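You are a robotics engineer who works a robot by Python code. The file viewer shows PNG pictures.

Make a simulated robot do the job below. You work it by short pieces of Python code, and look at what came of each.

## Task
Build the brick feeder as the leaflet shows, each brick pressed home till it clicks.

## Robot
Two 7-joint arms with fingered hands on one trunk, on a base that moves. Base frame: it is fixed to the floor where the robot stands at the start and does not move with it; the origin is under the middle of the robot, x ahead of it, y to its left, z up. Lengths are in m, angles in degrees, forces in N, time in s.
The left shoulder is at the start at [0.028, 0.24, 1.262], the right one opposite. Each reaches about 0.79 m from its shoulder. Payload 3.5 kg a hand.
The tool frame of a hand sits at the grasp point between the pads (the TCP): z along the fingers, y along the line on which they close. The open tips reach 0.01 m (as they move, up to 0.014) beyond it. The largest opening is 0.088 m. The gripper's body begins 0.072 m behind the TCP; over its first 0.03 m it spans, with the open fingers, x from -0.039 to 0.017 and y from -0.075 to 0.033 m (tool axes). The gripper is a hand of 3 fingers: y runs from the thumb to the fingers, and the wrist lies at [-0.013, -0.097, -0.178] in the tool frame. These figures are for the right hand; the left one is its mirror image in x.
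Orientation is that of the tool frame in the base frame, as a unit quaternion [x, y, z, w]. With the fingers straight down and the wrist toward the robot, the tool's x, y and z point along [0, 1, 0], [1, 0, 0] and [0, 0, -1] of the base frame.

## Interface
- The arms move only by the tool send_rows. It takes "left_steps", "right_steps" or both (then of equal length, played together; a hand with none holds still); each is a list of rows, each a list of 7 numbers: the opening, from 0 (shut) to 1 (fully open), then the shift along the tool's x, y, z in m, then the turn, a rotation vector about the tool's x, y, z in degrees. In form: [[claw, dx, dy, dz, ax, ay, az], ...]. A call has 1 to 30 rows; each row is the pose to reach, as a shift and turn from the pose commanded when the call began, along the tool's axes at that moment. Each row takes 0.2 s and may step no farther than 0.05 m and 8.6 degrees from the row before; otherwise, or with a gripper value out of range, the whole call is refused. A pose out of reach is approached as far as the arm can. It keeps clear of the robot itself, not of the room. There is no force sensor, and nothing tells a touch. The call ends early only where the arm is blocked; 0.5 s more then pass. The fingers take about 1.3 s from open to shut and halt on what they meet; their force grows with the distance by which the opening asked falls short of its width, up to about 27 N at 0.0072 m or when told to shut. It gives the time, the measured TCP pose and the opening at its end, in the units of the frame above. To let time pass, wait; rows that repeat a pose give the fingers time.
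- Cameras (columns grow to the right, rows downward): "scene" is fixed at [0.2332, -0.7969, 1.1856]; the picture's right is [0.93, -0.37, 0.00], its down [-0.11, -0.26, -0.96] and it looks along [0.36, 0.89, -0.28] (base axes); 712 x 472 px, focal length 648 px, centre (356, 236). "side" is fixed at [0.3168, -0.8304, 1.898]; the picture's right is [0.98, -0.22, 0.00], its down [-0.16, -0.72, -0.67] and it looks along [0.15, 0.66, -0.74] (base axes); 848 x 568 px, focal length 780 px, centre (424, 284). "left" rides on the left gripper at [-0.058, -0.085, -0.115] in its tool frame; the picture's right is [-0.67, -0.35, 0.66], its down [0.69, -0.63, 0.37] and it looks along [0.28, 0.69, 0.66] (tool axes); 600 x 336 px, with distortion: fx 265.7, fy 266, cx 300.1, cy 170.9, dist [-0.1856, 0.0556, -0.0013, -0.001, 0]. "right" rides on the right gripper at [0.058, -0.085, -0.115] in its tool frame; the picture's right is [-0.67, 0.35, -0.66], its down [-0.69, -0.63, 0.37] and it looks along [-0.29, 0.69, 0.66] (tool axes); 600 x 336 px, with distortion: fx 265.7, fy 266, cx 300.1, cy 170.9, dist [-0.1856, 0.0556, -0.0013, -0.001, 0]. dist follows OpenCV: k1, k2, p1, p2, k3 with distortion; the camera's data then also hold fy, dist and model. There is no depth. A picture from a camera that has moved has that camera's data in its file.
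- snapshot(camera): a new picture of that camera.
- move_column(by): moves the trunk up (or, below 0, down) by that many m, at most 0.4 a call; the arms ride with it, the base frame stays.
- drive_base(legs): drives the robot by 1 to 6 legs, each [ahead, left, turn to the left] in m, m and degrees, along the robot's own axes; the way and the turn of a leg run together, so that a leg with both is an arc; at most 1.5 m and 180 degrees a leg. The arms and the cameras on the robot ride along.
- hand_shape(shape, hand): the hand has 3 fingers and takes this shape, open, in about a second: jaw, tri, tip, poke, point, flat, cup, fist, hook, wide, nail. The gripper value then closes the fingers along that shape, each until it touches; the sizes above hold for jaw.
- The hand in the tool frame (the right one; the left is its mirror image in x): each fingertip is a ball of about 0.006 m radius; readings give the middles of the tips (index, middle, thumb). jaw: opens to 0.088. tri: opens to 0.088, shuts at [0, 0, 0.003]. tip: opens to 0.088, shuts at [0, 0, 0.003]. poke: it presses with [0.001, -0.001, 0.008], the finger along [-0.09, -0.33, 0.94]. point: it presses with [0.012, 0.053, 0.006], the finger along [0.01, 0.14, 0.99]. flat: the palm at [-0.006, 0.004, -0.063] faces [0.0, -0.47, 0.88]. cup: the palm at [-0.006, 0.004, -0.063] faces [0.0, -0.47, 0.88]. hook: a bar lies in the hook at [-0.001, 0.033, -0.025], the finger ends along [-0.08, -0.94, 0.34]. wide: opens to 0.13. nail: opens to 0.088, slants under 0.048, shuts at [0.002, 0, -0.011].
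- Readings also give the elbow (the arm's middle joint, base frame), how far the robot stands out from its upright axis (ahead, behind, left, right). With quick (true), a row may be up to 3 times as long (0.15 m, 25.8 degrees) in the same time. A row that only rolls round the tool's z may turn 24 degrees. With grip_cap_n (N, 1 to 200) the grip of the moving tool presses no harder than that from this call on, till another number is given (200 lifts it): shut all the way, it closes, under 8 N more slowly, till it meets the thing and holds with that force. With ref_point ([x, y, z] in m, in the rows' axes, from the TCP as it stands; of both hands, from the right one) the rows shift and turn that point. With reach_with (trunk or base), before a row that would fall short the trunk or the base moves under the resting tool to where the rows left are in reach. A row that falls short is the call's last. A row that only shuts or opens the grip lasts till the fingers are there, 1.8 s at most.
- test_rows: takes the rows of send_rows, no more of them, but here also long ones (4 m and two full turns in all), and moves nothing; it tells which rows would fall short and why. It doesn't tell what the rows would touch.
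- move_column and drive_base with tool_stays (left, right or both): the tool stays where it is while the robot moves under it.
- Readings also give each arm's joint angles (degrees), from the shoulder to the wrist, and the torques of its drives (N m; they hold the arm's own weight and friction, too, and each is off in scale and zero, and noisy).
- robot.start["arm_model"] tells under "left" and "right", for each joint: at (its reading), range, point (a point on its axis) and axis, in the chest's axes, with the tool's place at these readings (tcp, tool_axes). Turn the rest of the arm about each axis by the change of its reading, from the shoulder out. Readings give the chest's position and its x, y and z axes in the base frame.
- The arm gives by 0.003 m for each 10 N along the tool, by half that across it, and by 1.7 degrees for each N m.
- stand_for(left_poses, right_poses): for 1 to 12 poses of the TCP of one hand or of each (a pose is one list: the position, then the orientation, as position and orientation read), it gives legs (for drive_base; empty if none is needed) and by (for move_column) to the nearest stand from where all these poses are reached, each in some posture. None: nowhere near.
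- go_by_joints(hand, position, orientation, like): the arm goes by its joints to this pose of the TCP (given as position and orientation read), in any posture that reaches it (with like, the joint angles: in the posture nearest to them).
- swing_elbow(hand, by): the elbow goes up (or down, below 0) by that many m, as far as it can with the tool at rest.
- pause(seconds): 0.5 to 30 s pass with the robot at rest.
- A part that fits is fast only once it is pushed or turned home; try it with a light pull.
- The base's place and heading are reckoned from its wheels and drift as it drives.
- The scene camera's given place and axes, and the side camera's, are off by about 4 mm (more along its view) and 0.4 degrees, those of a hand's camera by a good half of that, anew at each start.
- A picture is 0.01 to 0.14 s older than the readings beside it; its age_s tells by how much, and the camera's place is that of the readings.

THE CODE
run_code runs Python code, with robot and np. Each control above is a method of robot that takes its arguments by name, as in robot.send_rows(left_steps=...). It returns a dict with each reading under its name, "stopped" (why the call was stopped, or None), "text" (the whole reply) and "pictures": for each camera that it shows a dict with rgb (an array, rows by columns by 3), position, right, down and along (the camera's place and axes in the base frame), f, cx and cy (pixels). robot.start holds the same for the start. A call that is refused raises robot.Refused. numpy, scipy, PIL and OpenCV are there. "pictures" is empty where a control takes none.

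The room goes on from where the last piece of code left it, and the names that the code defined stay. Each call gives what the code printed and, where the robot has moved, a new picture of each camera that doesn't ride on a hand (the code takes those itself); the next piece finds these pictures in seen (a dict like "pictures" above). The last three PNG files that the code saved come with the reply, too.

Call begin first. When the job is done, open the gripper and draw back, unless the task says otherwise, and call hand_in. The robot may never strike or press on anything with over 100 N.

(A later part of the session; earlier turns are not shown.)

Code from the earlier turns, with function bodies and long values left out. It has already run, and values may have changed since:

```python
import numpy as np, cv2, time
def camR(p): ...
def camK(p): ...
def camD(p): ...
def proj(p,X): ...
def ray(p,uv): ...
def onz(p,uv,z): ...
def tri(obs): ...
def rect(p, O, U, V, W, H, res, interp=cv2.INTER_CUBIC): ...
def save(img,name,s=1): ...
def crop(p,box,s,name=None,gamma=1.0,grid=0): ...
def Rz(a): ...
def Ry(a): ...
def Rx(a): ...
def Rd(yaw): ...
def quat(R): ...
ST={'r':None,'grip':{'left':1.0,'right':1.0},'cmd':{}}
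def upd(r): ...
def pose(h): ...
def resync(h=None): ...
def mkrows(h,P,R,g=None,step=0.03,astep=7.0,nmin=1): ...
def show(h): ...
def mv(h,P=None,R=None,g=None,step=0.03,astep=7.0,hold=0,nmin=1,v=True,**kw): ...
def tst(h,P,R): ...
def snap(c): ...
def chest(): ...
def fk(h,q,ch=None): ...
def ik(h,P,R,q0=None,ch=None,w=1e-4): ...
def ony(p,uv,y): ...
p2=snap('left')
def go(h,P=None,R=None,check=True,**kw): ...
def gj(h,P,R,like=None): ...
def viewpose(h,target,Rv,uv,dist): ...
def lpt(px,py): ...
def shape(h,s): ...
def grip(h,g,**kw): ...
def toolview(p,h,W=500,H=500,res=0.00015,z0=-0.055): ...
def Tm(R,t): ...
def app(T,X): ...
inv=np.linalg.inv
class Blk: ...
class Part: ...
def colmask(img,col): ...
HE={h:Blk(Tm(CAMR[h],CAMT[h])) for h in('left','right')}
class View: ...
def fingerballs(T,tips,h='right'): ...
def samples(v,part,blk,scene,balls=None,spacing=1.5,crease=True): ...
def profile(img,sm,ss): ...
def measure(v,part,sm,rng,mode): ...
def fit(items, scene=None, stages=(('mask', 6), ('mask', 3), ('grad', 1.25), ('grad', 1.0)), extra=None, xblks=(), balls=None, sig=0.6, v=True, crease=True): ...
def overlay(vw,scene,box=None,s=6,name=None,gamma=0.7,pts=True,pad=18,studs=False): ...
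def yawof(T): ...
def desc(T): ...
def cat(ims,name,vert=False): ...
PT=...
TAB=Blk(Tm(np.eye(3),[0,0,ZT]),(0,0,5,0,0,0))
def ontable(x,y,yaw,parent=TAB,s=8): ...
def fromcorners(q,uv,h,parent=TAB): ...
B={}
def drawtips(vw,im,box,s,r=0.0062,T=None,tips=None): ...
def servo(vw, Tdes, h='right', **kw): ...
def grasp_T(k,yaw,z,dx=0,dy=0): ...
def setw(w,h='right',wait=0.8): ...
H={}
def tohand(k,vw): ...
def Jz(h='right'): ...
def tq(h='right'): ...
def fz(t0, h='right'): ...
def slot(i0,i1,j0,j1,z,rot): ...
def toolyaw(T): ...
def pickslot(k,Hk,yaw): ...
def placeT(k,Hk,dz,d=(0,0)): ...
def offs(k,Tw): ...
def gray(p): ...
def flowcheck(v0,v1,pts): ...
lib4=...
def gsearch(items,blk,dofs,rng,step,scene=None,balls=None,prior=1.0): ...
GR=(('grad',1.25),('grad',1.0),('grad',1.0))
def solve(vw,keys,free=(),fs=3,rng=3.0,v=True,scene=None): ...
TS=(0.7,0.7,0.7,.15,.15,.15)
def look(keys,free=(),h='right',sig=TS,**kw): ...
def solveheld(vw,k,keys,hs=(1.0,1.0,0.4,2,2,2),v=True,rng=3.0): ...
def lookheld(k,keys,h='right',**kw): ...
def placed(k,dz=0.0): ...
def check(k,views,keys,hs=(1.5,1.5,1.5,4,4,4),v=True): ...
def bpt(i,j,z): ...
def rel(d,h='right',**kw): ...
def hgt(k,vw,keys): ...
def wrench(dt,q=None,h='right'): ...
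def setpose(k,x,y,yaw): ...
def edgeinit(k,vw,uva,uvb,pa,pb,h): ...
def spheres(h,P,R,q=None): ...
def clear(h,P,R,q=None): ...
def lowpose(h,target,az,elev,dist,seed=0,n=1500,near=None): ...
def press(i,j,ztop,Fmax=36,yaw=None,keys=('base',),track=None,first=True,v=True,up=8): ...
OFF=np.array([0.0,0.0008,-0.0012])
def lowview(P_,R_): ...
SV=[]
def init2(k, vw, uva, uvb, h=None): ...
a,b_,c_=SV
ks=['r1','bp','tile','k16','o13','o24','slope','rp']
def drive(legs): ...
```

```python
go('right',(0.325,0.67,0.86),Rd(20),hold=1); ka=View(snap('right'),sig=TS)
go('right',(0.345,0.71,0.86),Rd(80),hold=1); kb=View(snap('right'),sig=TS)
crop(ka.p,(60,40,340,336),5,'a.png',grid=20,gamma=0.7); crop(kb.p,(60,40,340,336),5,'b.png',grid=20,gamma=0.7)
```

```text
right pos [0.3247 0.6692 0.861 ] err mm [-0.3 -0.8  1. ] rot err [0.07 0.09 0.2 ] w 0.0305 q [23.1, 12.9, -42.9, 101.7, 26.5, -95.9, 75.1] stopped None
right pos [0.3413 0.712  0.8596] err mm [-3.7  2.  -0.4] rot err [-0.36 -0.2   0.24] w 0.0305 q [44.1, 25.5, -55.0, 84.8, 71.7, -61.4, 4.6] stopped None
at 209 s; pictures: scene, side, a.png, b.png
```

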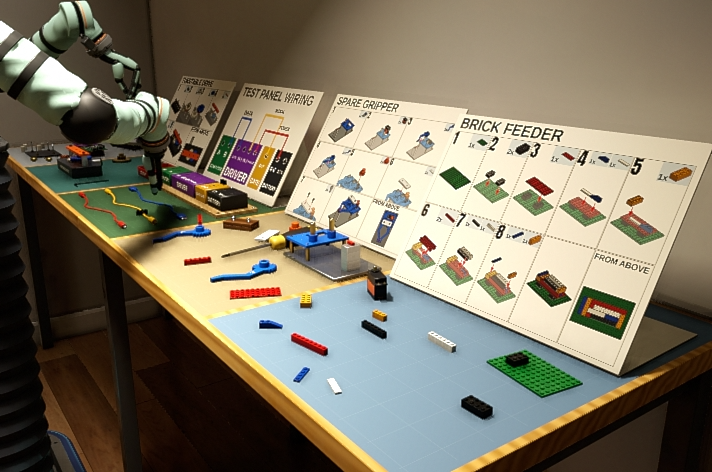

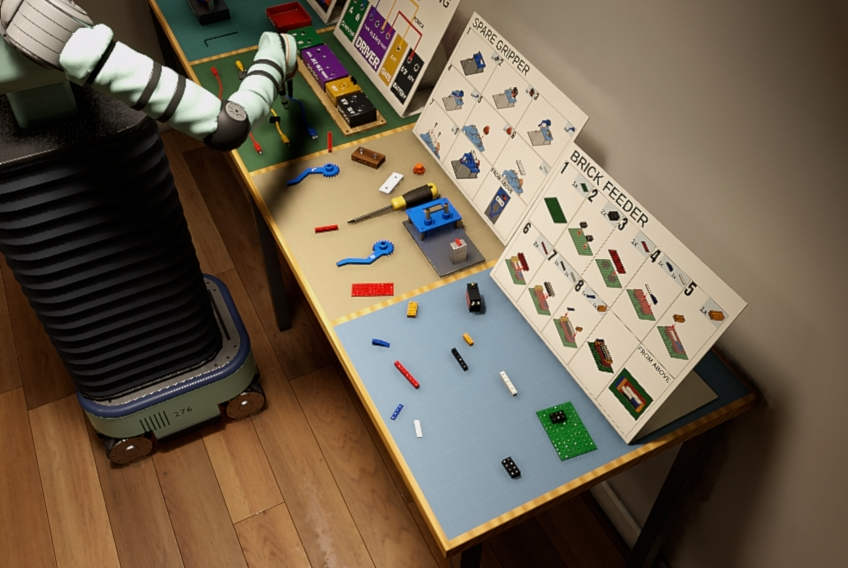

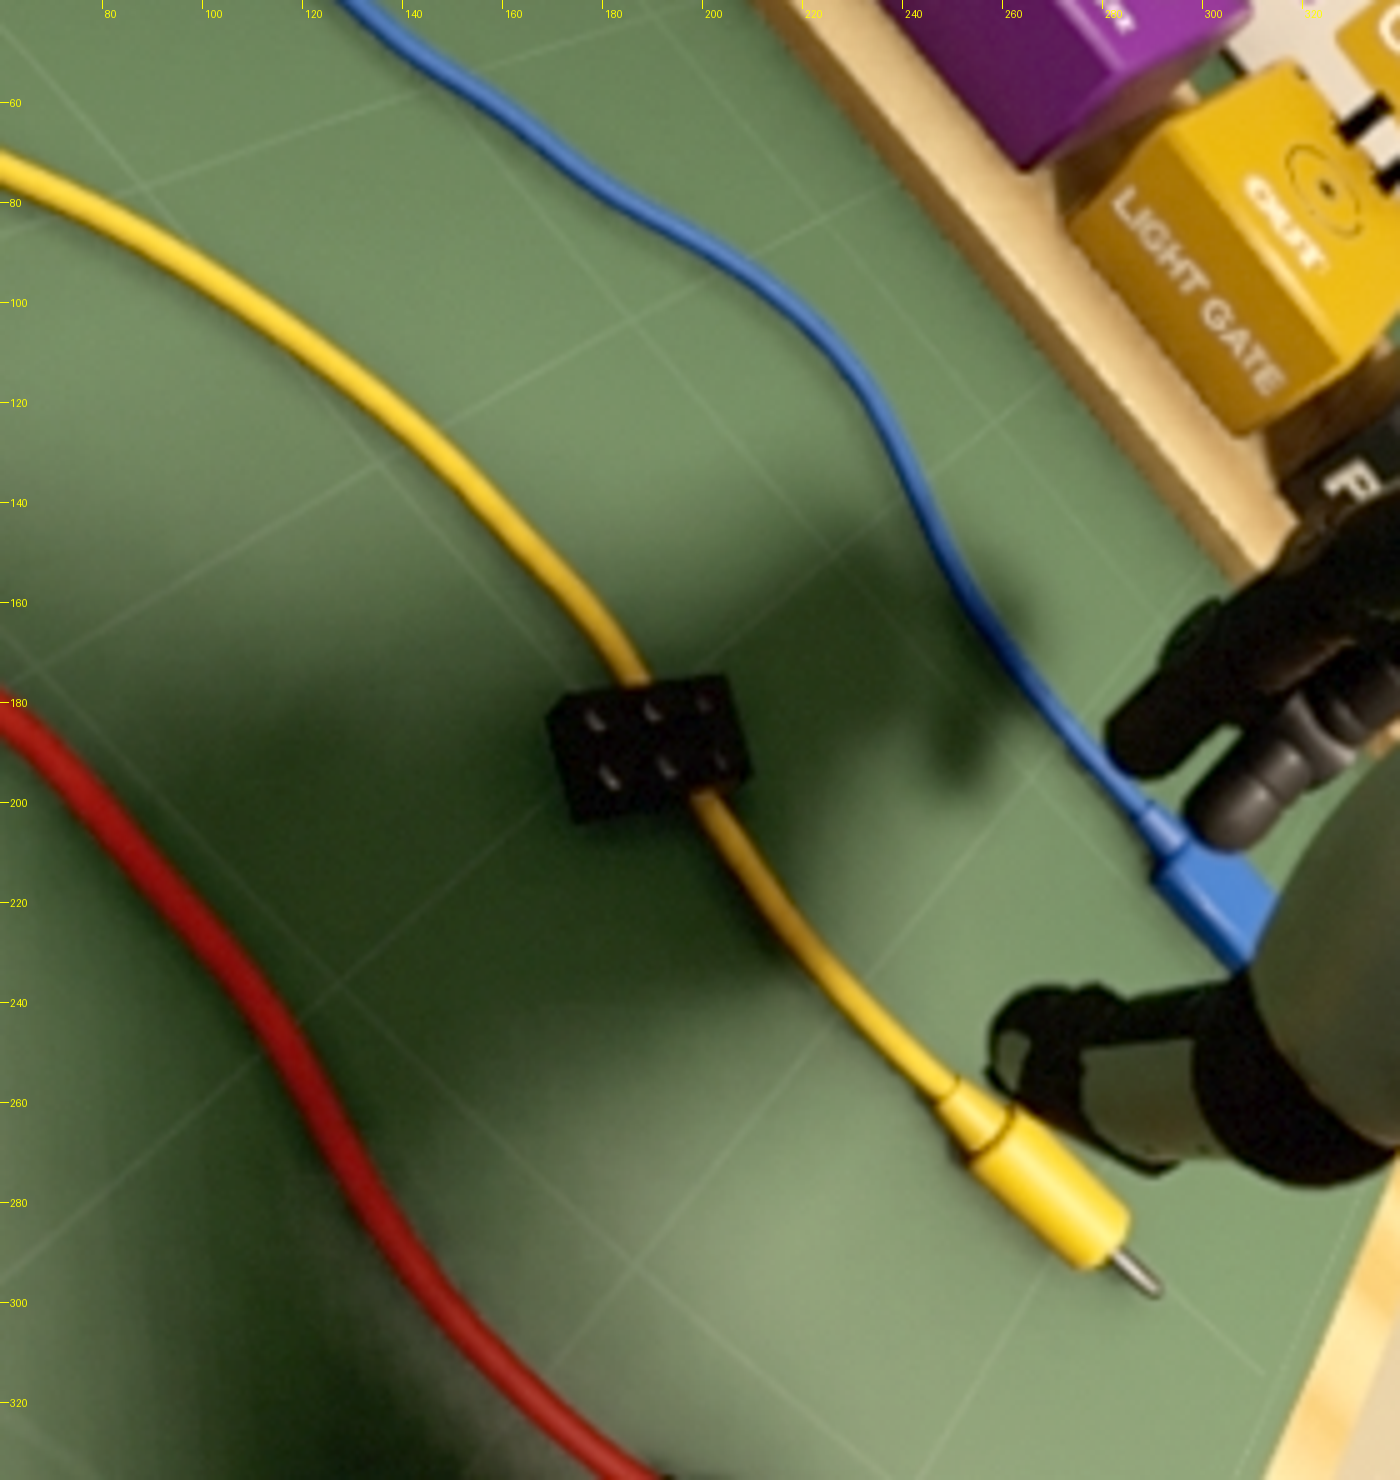

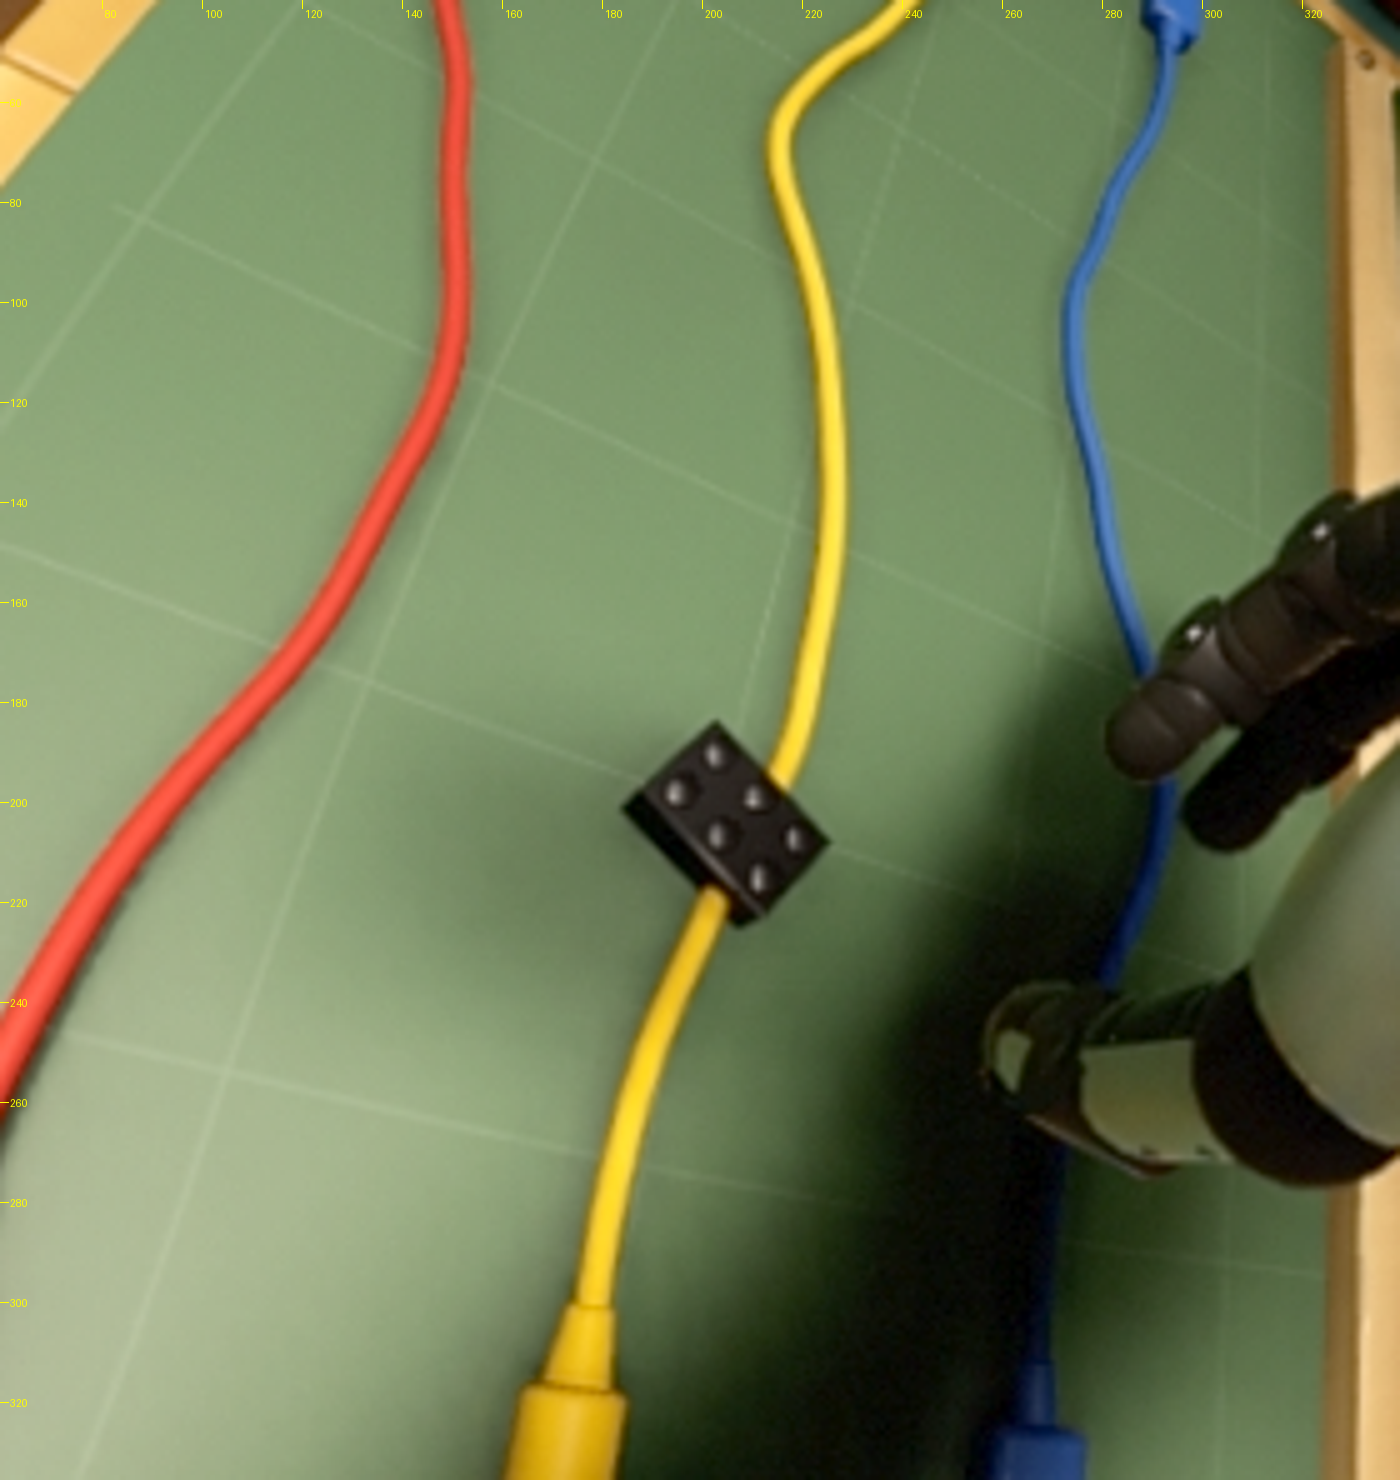

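```python
B['k2']=fromcorners(kb.pic(),[(203,184),(225.5,207.5),(211,222),(187,197.5)],0.0096); B['k2'].sig[:]=0
solve(kb,['k2'],free=['k2'],fs=2)
gsearch([(ka,PT['k2'],B['k2'])],ka.tool,[0,1,2],[3]*3,[.3]*3)
b=Blk(B['k2'].T(),(3,3,3,8,8,4),parent=TAB)
fit([(ka,PT['k2'],b),(kb,PT['k2'],b)],stages=(('grad',1.5),)+GR)
print(desc(b.W()),b.sd,ka.tool.x,kb.tool.x)
cat([overlay(v_,[(PT['k2'],b)],s=10,gamma=0.5,pad=14) for v_ in (ka,kb)],'a.png')
c1=onz(kb.pic(),[(216,196),(221,180),(202,219),(195,233)],0.802); print(app(inv(b.W()),c1)*1000)
```

```text
ri108/k2 n=83 mad=0.07 mean=-0.03
tool xyz mm [341.26 711.99 859.28] rpy [-179.67    0.27  170.25] corr [-0.04 -0.01 -0.32 -0.01 -0.01  0.  ]
k2 world xyz mm [308.2  717.02 799.32] rpy [  0.     0.   -14.77] | in tool xyz mm [33.71 -0.3  59.81] rpy [   0.31   -0.3  -174.98]
ri107/k2 n=44 mad=0.12 mean=-0.06; ri108/k2 n=85 mad=0.08 mean=+0.02
xyz mm [308.46 716.05 800.89] rpy [  1.09  -0.44 -15.2 ] [0.6139 0.6041 1.0321 1.1025 1.3853 0.782 ] [-0.4272  0.5515 -0.1568  0.0177  0.0174  0.0084] [ 0.4134 -0.4987  0.0716 -0.0206 -0.0162  0.0129]
[[  1.6464  13.1128   0.8521]
 [ -4.2084  25.6172   0.6583]
 [  5.8794  -7.2674   1.2088]
 [  8.9186 -17.909    1.3886]]
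at 209 s; pictures: a.png
```

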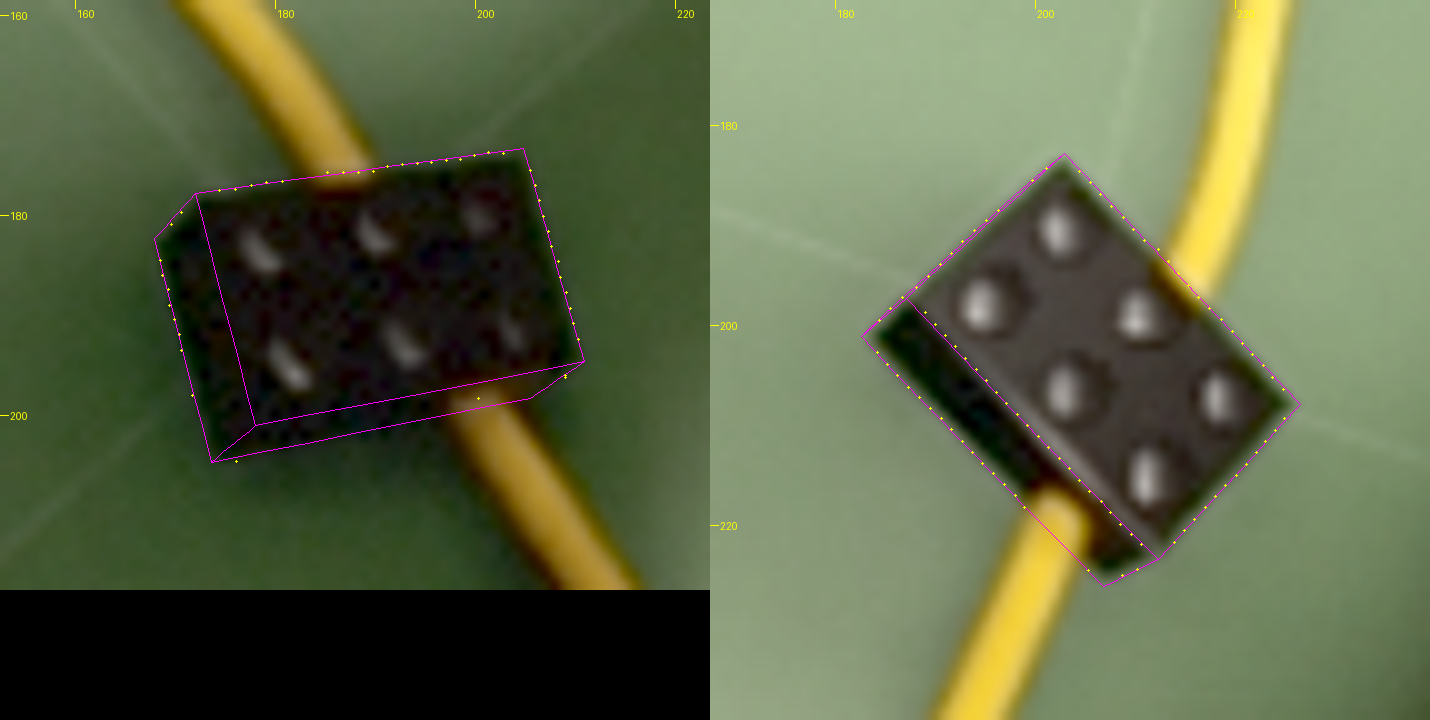

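```python
def touch(maxd=8,step=0.7,Ft=1.6,v=True):
    t0=tq(); log=[]
    n=int(maxd/step)
    for i in range(n):
        r=rel([0,0,-step],hold=1); F=fz(t0); log.append((round(r['right_position'][2]*1000,1),round(F,1)))
        if F>Ft: break
    if v: print('touch',log)
    return F
def approach(k,yaw,keys,z1=0.035,z2=0.014,dx=0,dy=0,fs=2):
    Tg=grasp_T(k,yaw(),z1,dx,dy)
    go('right',Tg[:3,3]+[0,0,0.02],Tg[:3,:3],v=False); go('right',Tg[:3,3]+OFF,Tg[:3,:3],hold=1,v=False)
    vw=look(keys,free=[k],fs=fs)
    servo(vw,grasp_T(k,yaw(),z2,dx,dy),step=0.008,hold=1,v=False)
    vw=look(keys,free=[k],fs=1)
    Tg=grasp_T(k,yaw(),z2,dx,dy); Tg[2,3]=vw.tool.W()[2,3]
    servo(vw,Tg,hold=1,v=False)
    return vw
def shot(vw,sc,name='a.png',box=(200,140,340,300),s=5,gamma=0.6):
    im=drawtips(vw,overlay(vw,sc,box=box,s=s,gamma=gamma),box,s)
    if name: im.save(name)
    return im
shape('right','tip'); setw(0.036)
vw=approach('k2',lambda:yawof(B['k2'].W()),['k2'])
touch()
vw=look(['k2'],free=['k2'],fs=1)
print(ST['r']['right_fingertips'])
shot(vw,[(PT['k2'],B['k2'])])
```

```text
grip right 0.0351 [[-0.0001, 0.0235, 0.0038], [-0.0066, -0.0037, -0.039], [0.0, -0.0252, 0.0029]] None
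0.0349 [[-0.0001, 0.0235, 0.0038], [-0.0066, -0.0037, -0.039], [-0.0001, -0.0241, 0.0033]]
ri109/k2 n=50 mad=0.14 mean=-0.11
tool xyz mm [304.77 718.46 833.91] rpy [179.87  -0.03  75.46] corr [-0.03  0.26 -0.69  0.01  0.02  0.  ]
k2 world xyz mm [308.46 714.87 799.32] rpy [  0.     0.   -14.76] | in tool xyz mm [-2.57  4.4  34.6 ] rpy [-0.03 -0.13 90.21]
ri110/k2 n=48 mad=0.06 mean=-0.01
tool xyz mm [309.85 714.99 811.98] rpy [-179.98    0.01   75.46] corr [-0.15 -0.61  0.18 -0.    0.02  0.  ]
k2 world xyz mm [308.77 716.11 799.32] rpy [  0.     0.   -14.83] | in tool xyz mm [ 0.81 -1.32 12.66] rpy [ 0.01  0.02 90.29]
touch [(811.1, -0.1), (811.1, -1.0), (810.8, 1.6), (809.3, 1.7)]
ri111/k2 n=49 mad=0.08 mean=-0.02
tool xyz mm [306.99 716.54 809.47] rpy [-179.99    0.     74.89] corr [0.19 0.04 0.17 0.   0.01 0.  ]
k2 world xyz mm [308.39 716.02 799.32] rpy [  0.     0.   -14.98] | in tool xyz mm [-0.14  1.49 10.15] rpy [ 0.    0.01 89.87]
[[0.0004, 0.0232, 0.0035], [-0.0066, -0.0037, -0.039], [-0.0002, -0.0237, 0.0013]]
at 220 s; pictures: scene, side, a.png
```

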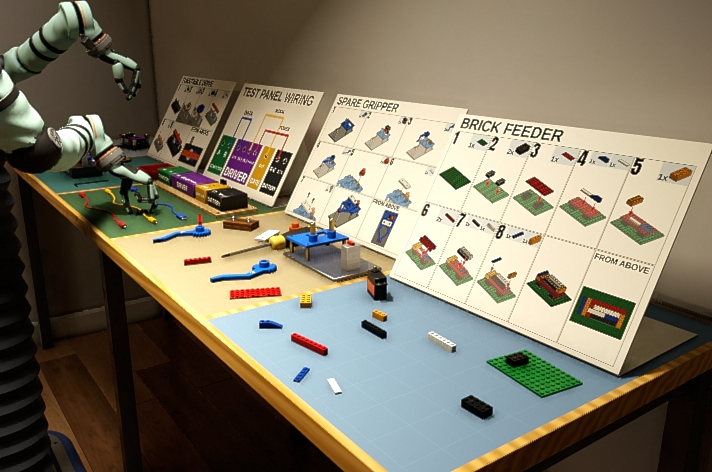

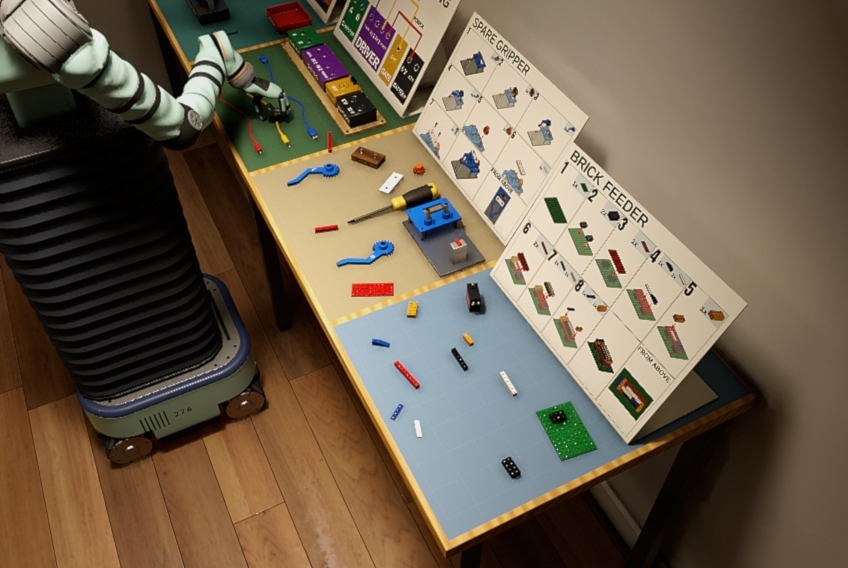

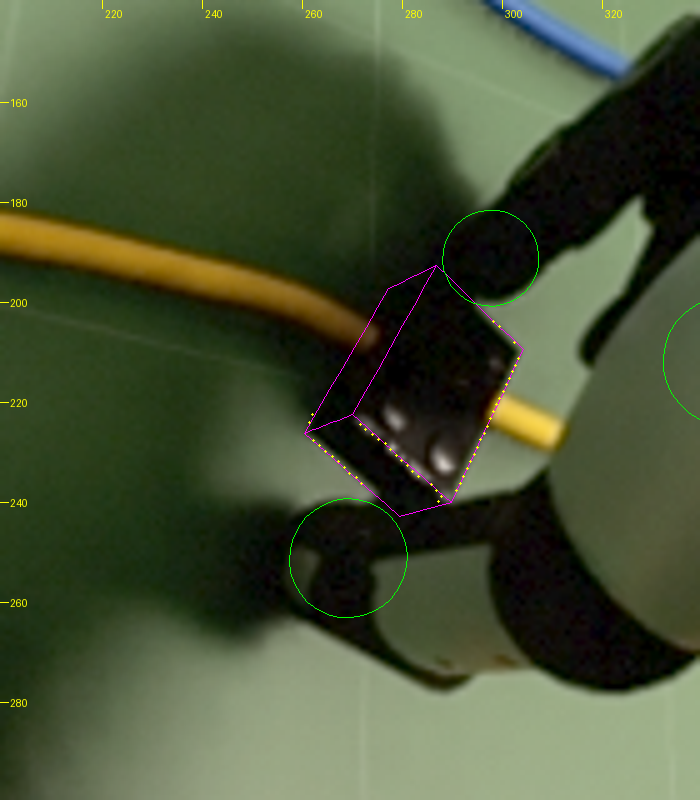

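```python
def closeon(k,keys,cap=3,lift=16):
    grip('right',0.0,grip_cap_n=cap); r=upd(robot.pause(seconds=0.8)); print(r['right_grip_width'],r['right_fingertips'])
    v1=look(keys,free=[k],fs=2); tohand(k,v1)
    rel([0,0,lift],step=0.004,hold=1)
    v2,hb=lookheld(k,[j for j in keys if j!=k])
    print(ST['r']['right_grip_width'],ST['r']['right_fingertips'])
    box=(210,150,340,290)
    cat([shot(v1,[(PT[k],B[k])],None,box),shot(v2,[(PT[k],hb)],None,box)],'a.png')
    return v1,v2,hb
v1,v2,hb=closeon('k2',['k2'])
```

```text
grip right 0.0225 [[-0.0004, 0.0194, 0.0043], [-0.0066, -0.0037, -0.039], [-0.0002, -0.0185, 0.0027]] None
0.0191 [[0.0003, 0.0148, 0.0038], [-0.0072, -0.0034, -0.0433], [0.0001, -0.0167, 0.0021]]
ri112/k2 n=14 mad=0.04 mean=+0.01
tool xyz mm [307.32 716.73 810.85] rpy [179.91   0.07  74.89] corr [ 0.12  0.03  0.05 -0.   -0.    0.  ]
k2 world xyz mm [307.41 715.75 799.32] rpy [  0.     0.   -15.17] | in tool xyz mm [-0.92  0.33 11.54] rpy [ 0.07 -0.09 90.06]
ri113/k2 n=30 mad=0.08 mean=-0.08
tool xyz mm [308.1 715.6 826.1] rpy [-179.95    0.25   74.89] corr [ 0. -0.  0. -0.  0.  0.] 
held xyz mm [-0.86  0.32 11.47] rpy [ 0.3   0.13 89.84] d [ 0.06 -0.01 -0.07 -0.22  0.23 -0.22] sd [0.25 0.46 0.36 1.78 1.78 1.28]
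0.019 [[0.0003, 0.0148, 0.0038], [-0.0069, -0.0027, -0.0433], [0.0001, -0.0167, 0.0021]]
at 223 s; pictures: scene, side, a.png
```

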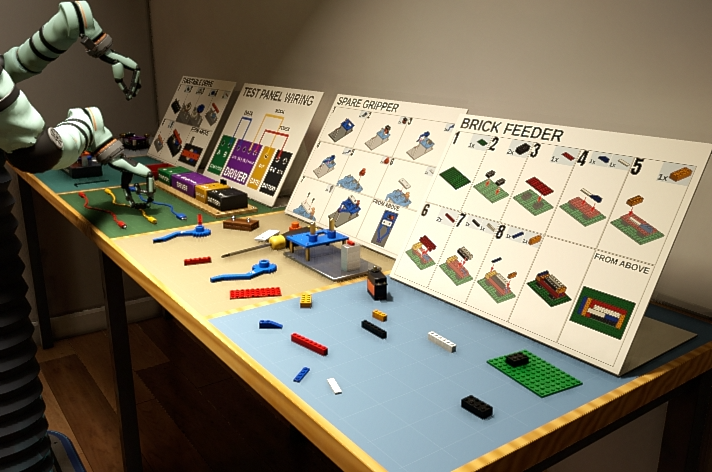

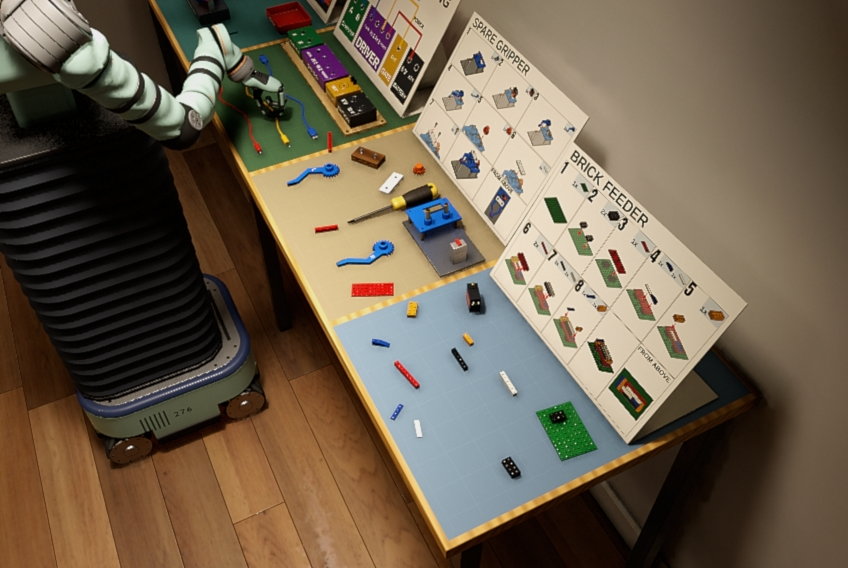

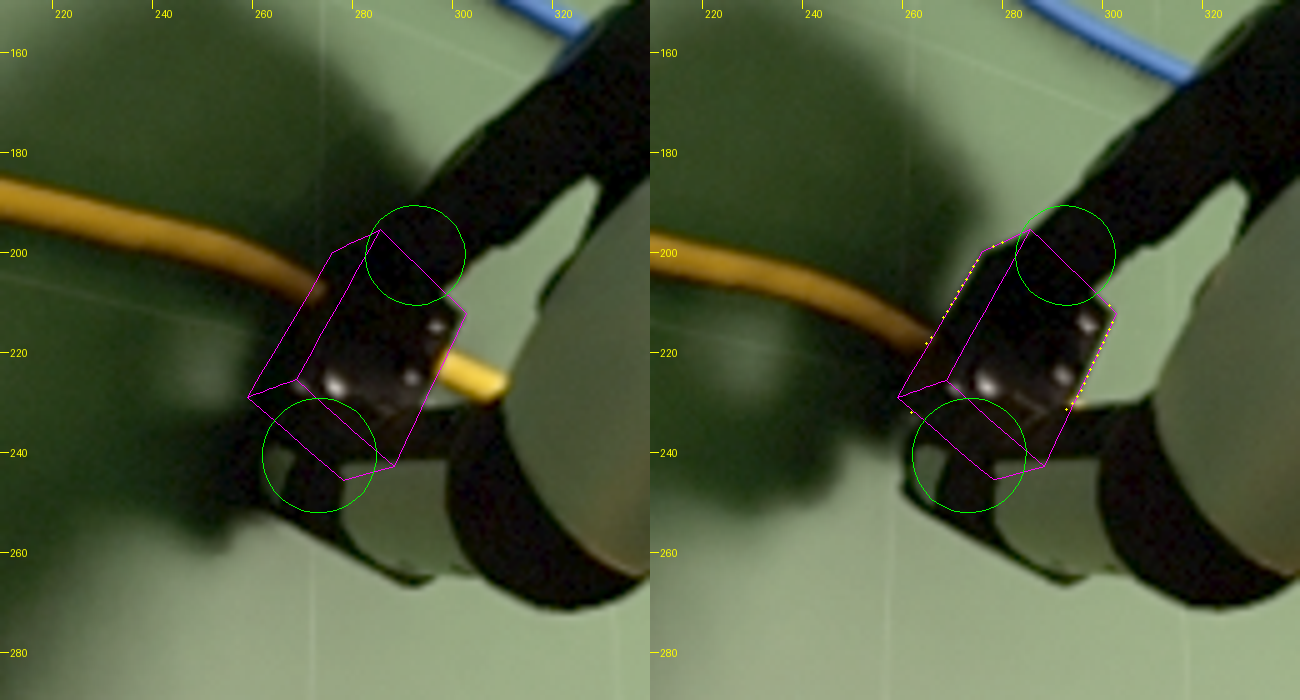

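```python
H['k2']=hb.T(); 
def slide_ray(Hk,z):
    c=HE['right'].T()[:3,3]; Hk=Hk.copy(); p=Hk[:3,3]; Hk[:3,3]=c+(p-c)*(z-c[2])/(p[2]-c[2]); return Hk
H['k2']=slide_ray(H['k2'],0.0106)
rel([0,0,40],step=0.015)
go('right',(0.355,0.56,0.92),Rd(14),v=False,hold=1); vr=View(snap('right'),sig=TS)
go('right',(0.35,0.53,0.96),Rd(14),v=False)
r=drive([[0,-0.79,0],[0.015,0,0]])
go('right',(0.66,-0.25,0.87),Rd(8),hold=1)
vw=View(snap('right'),sig=TS)
crop(vr.p,(0,0,400,336),3,'b.png',grid=20)
overlay(vw,[(PT[k],B[k]) for k in ('base','k1','w16','k24')],box=(0,0,400,336),s=4,pts=False,name='a.png')
print(ST['r']['right_grip_width'])
```

```text
None [0.1049, -0.159, 15.0] [0.5563, -0.2161, 0.9568] [0.5188, 0.1487, 1.0493]
right pos [ 0.6596 -0.2515  0.8741] err mm [-0.4 -1.5  4.1] rot err [ 0.1  -0.24 -0.13] w 0.0191 q [30.8, 42.9, -40.9, 97.5, 43.3, -80.1, 78.9] stopped None
0.0191
at 234 s; pictures: scene, side, b.png, a.png
```

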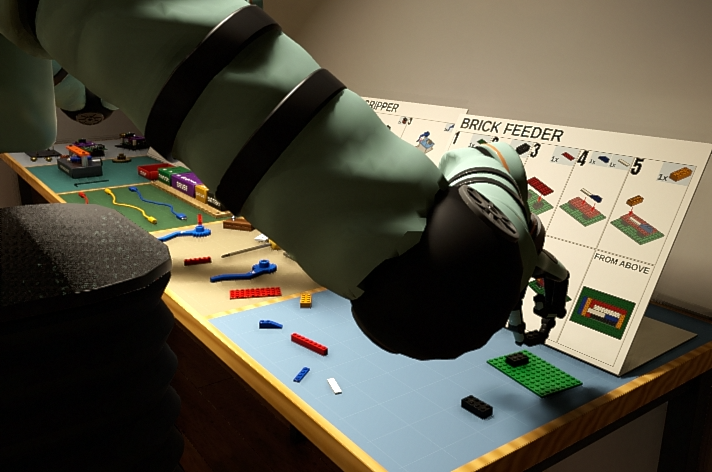

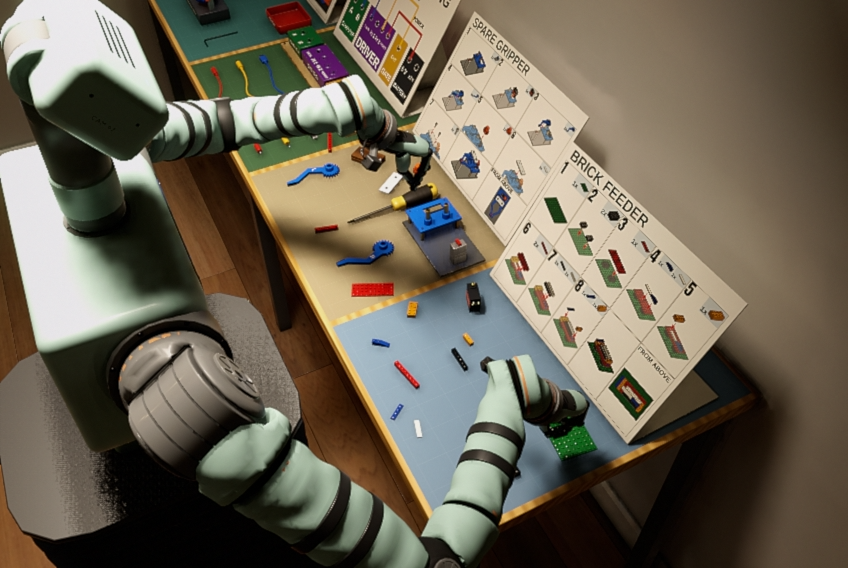

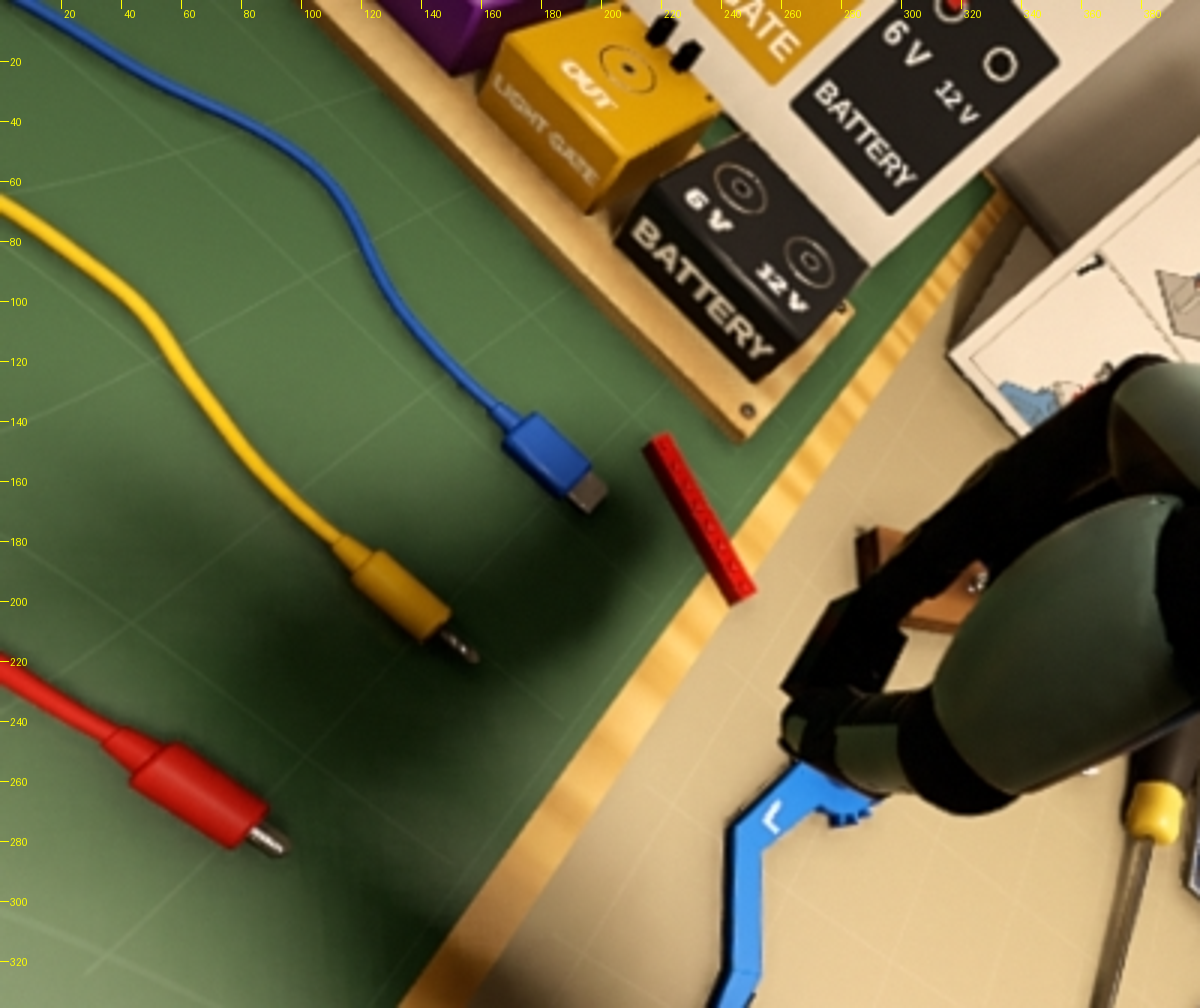

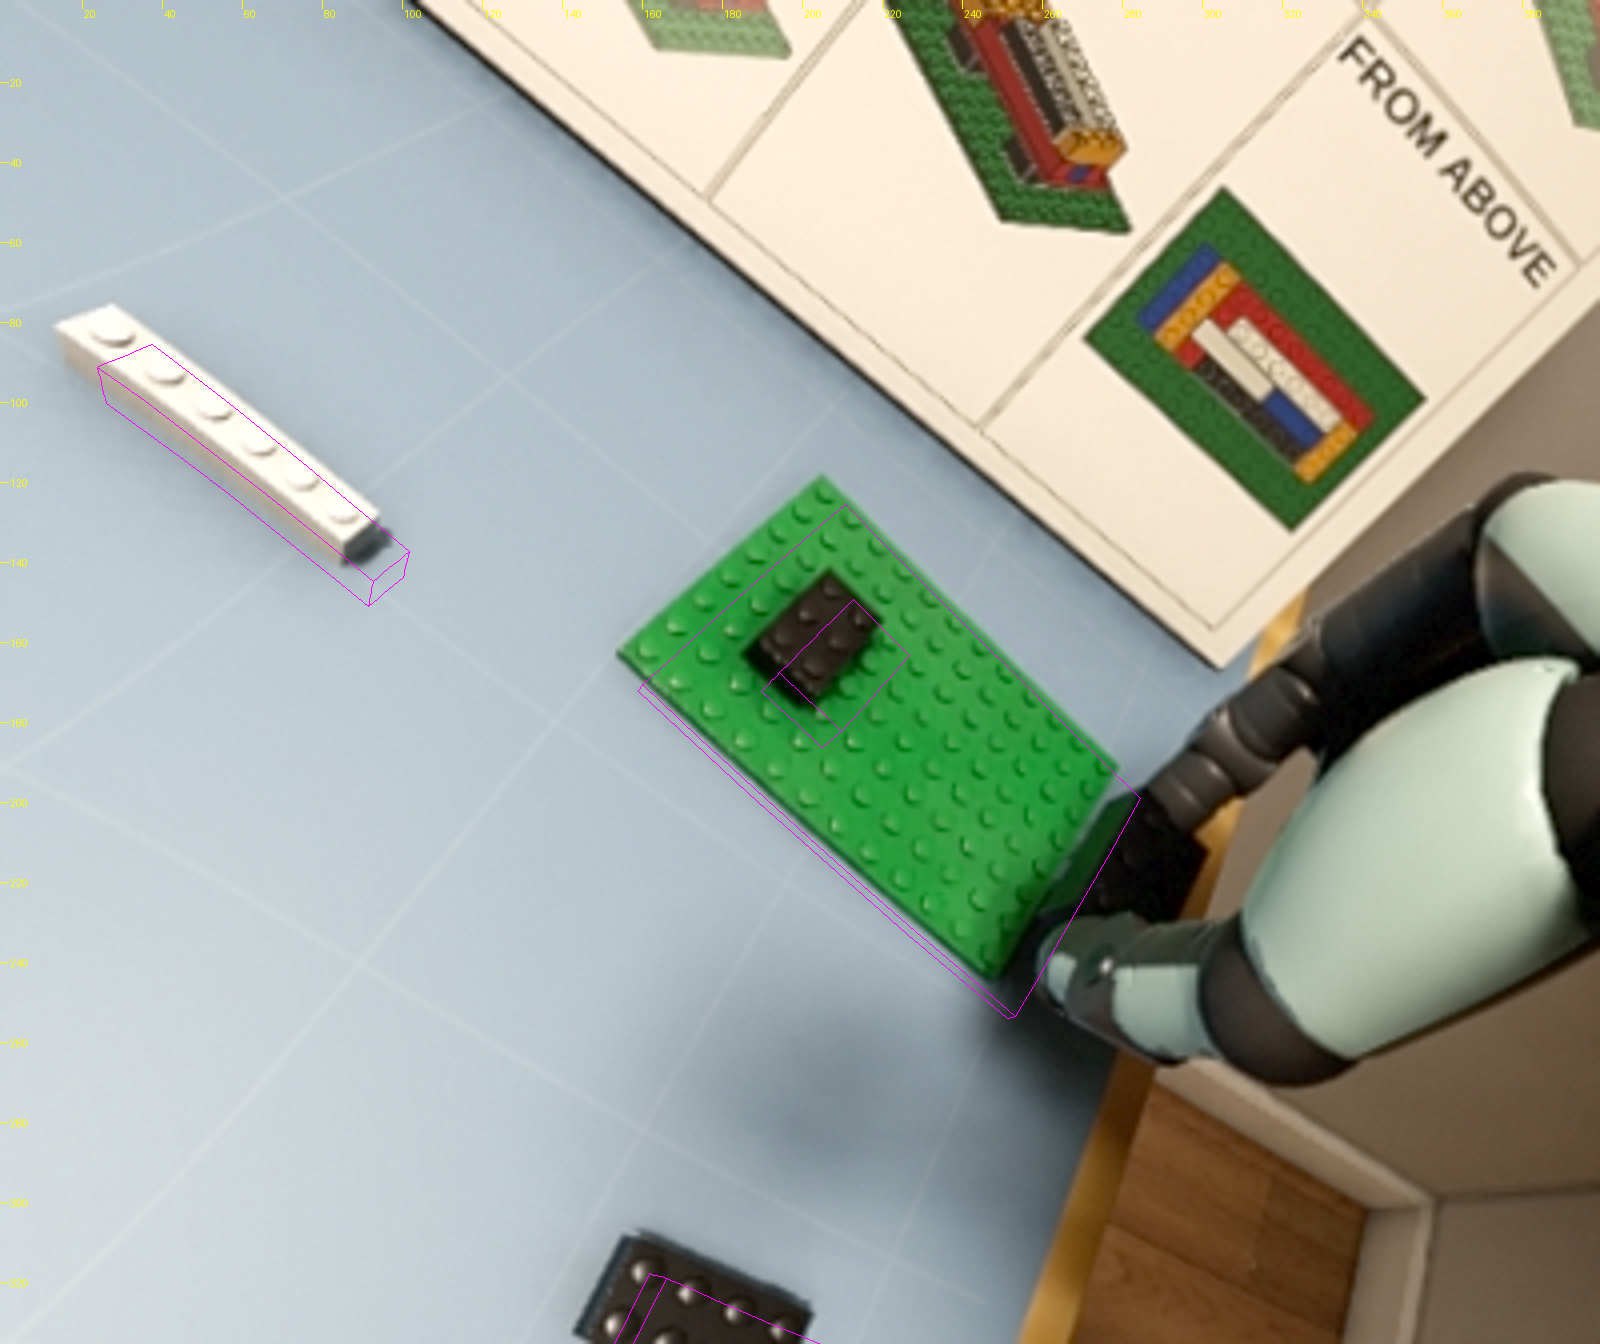

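```python
lib4=lib4.replace("ds=0.125; R_=10; ss","ds=0.125; R_=max(10,int(3*max(rng[:2]))+4); ss")
exec(lib4[:lib4.index('GR=(')])
def reloc(vw,keys,rng=10):
    c=B[keys[0]].W()[:3,3].copy(); c[2]=0
    M=Blk(Tm(np.eye(3),c),(10,10,0,0,0,1.0)); Tt=TAB.T0.copy(); TAB.parent=M; TAB.T0=Tm(np.eye(3),-c)@Tt
    it=[(vw,PT[k],B[k]) for k in keys]
    gsearch(it,M,[0,1],[rng,rng],[0.4,0.4]); gsearch(it,M,[0,1,5],[2,2,1.5],[0.25,0.25,0.15])
    gsearch(it,vw.tool,[0,1,2],[2]*3,[.2]*3)
    M.x[:2]-=vw.tool.x[:2]; vw.tool.x[:2]=0
    fit(it,stages=GR); print('shift',M.x,vw.tool.x)
    Tw=TAB.W(); TAB.parent=None; TAB.T0=Tw
reloc(vw,['base','k1','w16','k24'])
print(pickslot('k2',H['k2'],8))
T=placeT('k2',H['k2'],10); print(desc(T),toolyaw(T))
servo(vw,Tm(T[:3,:3],T[:3,3]+[0,0,0.02]),v=False); vw,hb=lookheld('k2',['base','k1','w16'],hs=(1,1,0.3,2,3,2))
H['k2']=hb.T()
T=placeT('k2',H['k2'],6); 
servo(vw,T,step=0.008,hold=1,v=False); vw,hb=lookheld('k2',['base','k1','w16'],hs=(1,1,0.3,2,3,2))
print('offs',offs('k2',hb.W()))
shot(vw,[(PT['k2'],hb),(PT['base'],B['base']),(PT['k1'],B['k1'])],box=(150,100,340,290),s=6)
ps=snap('scene'); crop(ps,(470,310,610,420),8,'b.png',gamma=0.6)
```

```text
ri115/base n=225 mad=0.09 mean=+0.06; ri115/k1 n=56 mad=0.10 mean=-0.06; ri115/w16 n=188 mad=0.07 mean=-0.04; ri115/k24 n=36 mad=0.37 mean=-0.29
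shift [1.2627 8.4442 0.     0.     0.     0.5776] [-0.0062 -0.0414  0.2629  0.0468  0.0947 -0.0139]
0
xyz mm [ 692.58 -238.13  823.12] rpy [-179.87    0.3    97.55] 7.552857400207478
ri116/base n=296 mad=0.06 mean=+0.03; ri116/k1 n=81 mad=0.10 mean=+0.02; ri116/w16 n=150 mad=0.07 mean=-0.00; ri116/k2 n=42 mad=0.15 mean=+0.01
tool xyz mm [ 691.97 -237.1   841.46] rpy [179.92   0.41  97.81] corr [-0.43 -0.   -0.14  0.01 -0.03 -0.14] 
held xyz mm [-0.13 -0.5  10.63] rpy [ 0.35 -0.05 90.66] d [ 0.32 -0.23  0.03  0.18  0.05  0.83] sd [0.29 0.5  0.29 1.81 1.62 0.97]
ri117/base n=336 mad=0.07 mean=+0.04; ri117/k1 n=83 mad=0.12 mean=-0.03; ri117/w16 n=177 mad=0.08 mean=+0.08; ri117/k2 n=34 mad=0.13 mean=+0.08
tool xyz mm [ 692.2  -239.18  819.48] rpy [-179.96    0.29   98.31] corr [-1.1   0.82  0.28  0.11 -0.06 -0.12] 
held xyz mm [-0.03 -0.71 10.65] rpy [ 0.72 -0.45 90.89] d [ 0.11 -0.21  0.02  0.39  0.37  0.23] sd [0.22 0.52 0.29 1.8  1.76 0.98]
offs [ 0.5691 -0.9378  6.3153 -0.4771  0.4261 -0.2938]
at 237 s; pictures: scene, side, a.png, b.png
```

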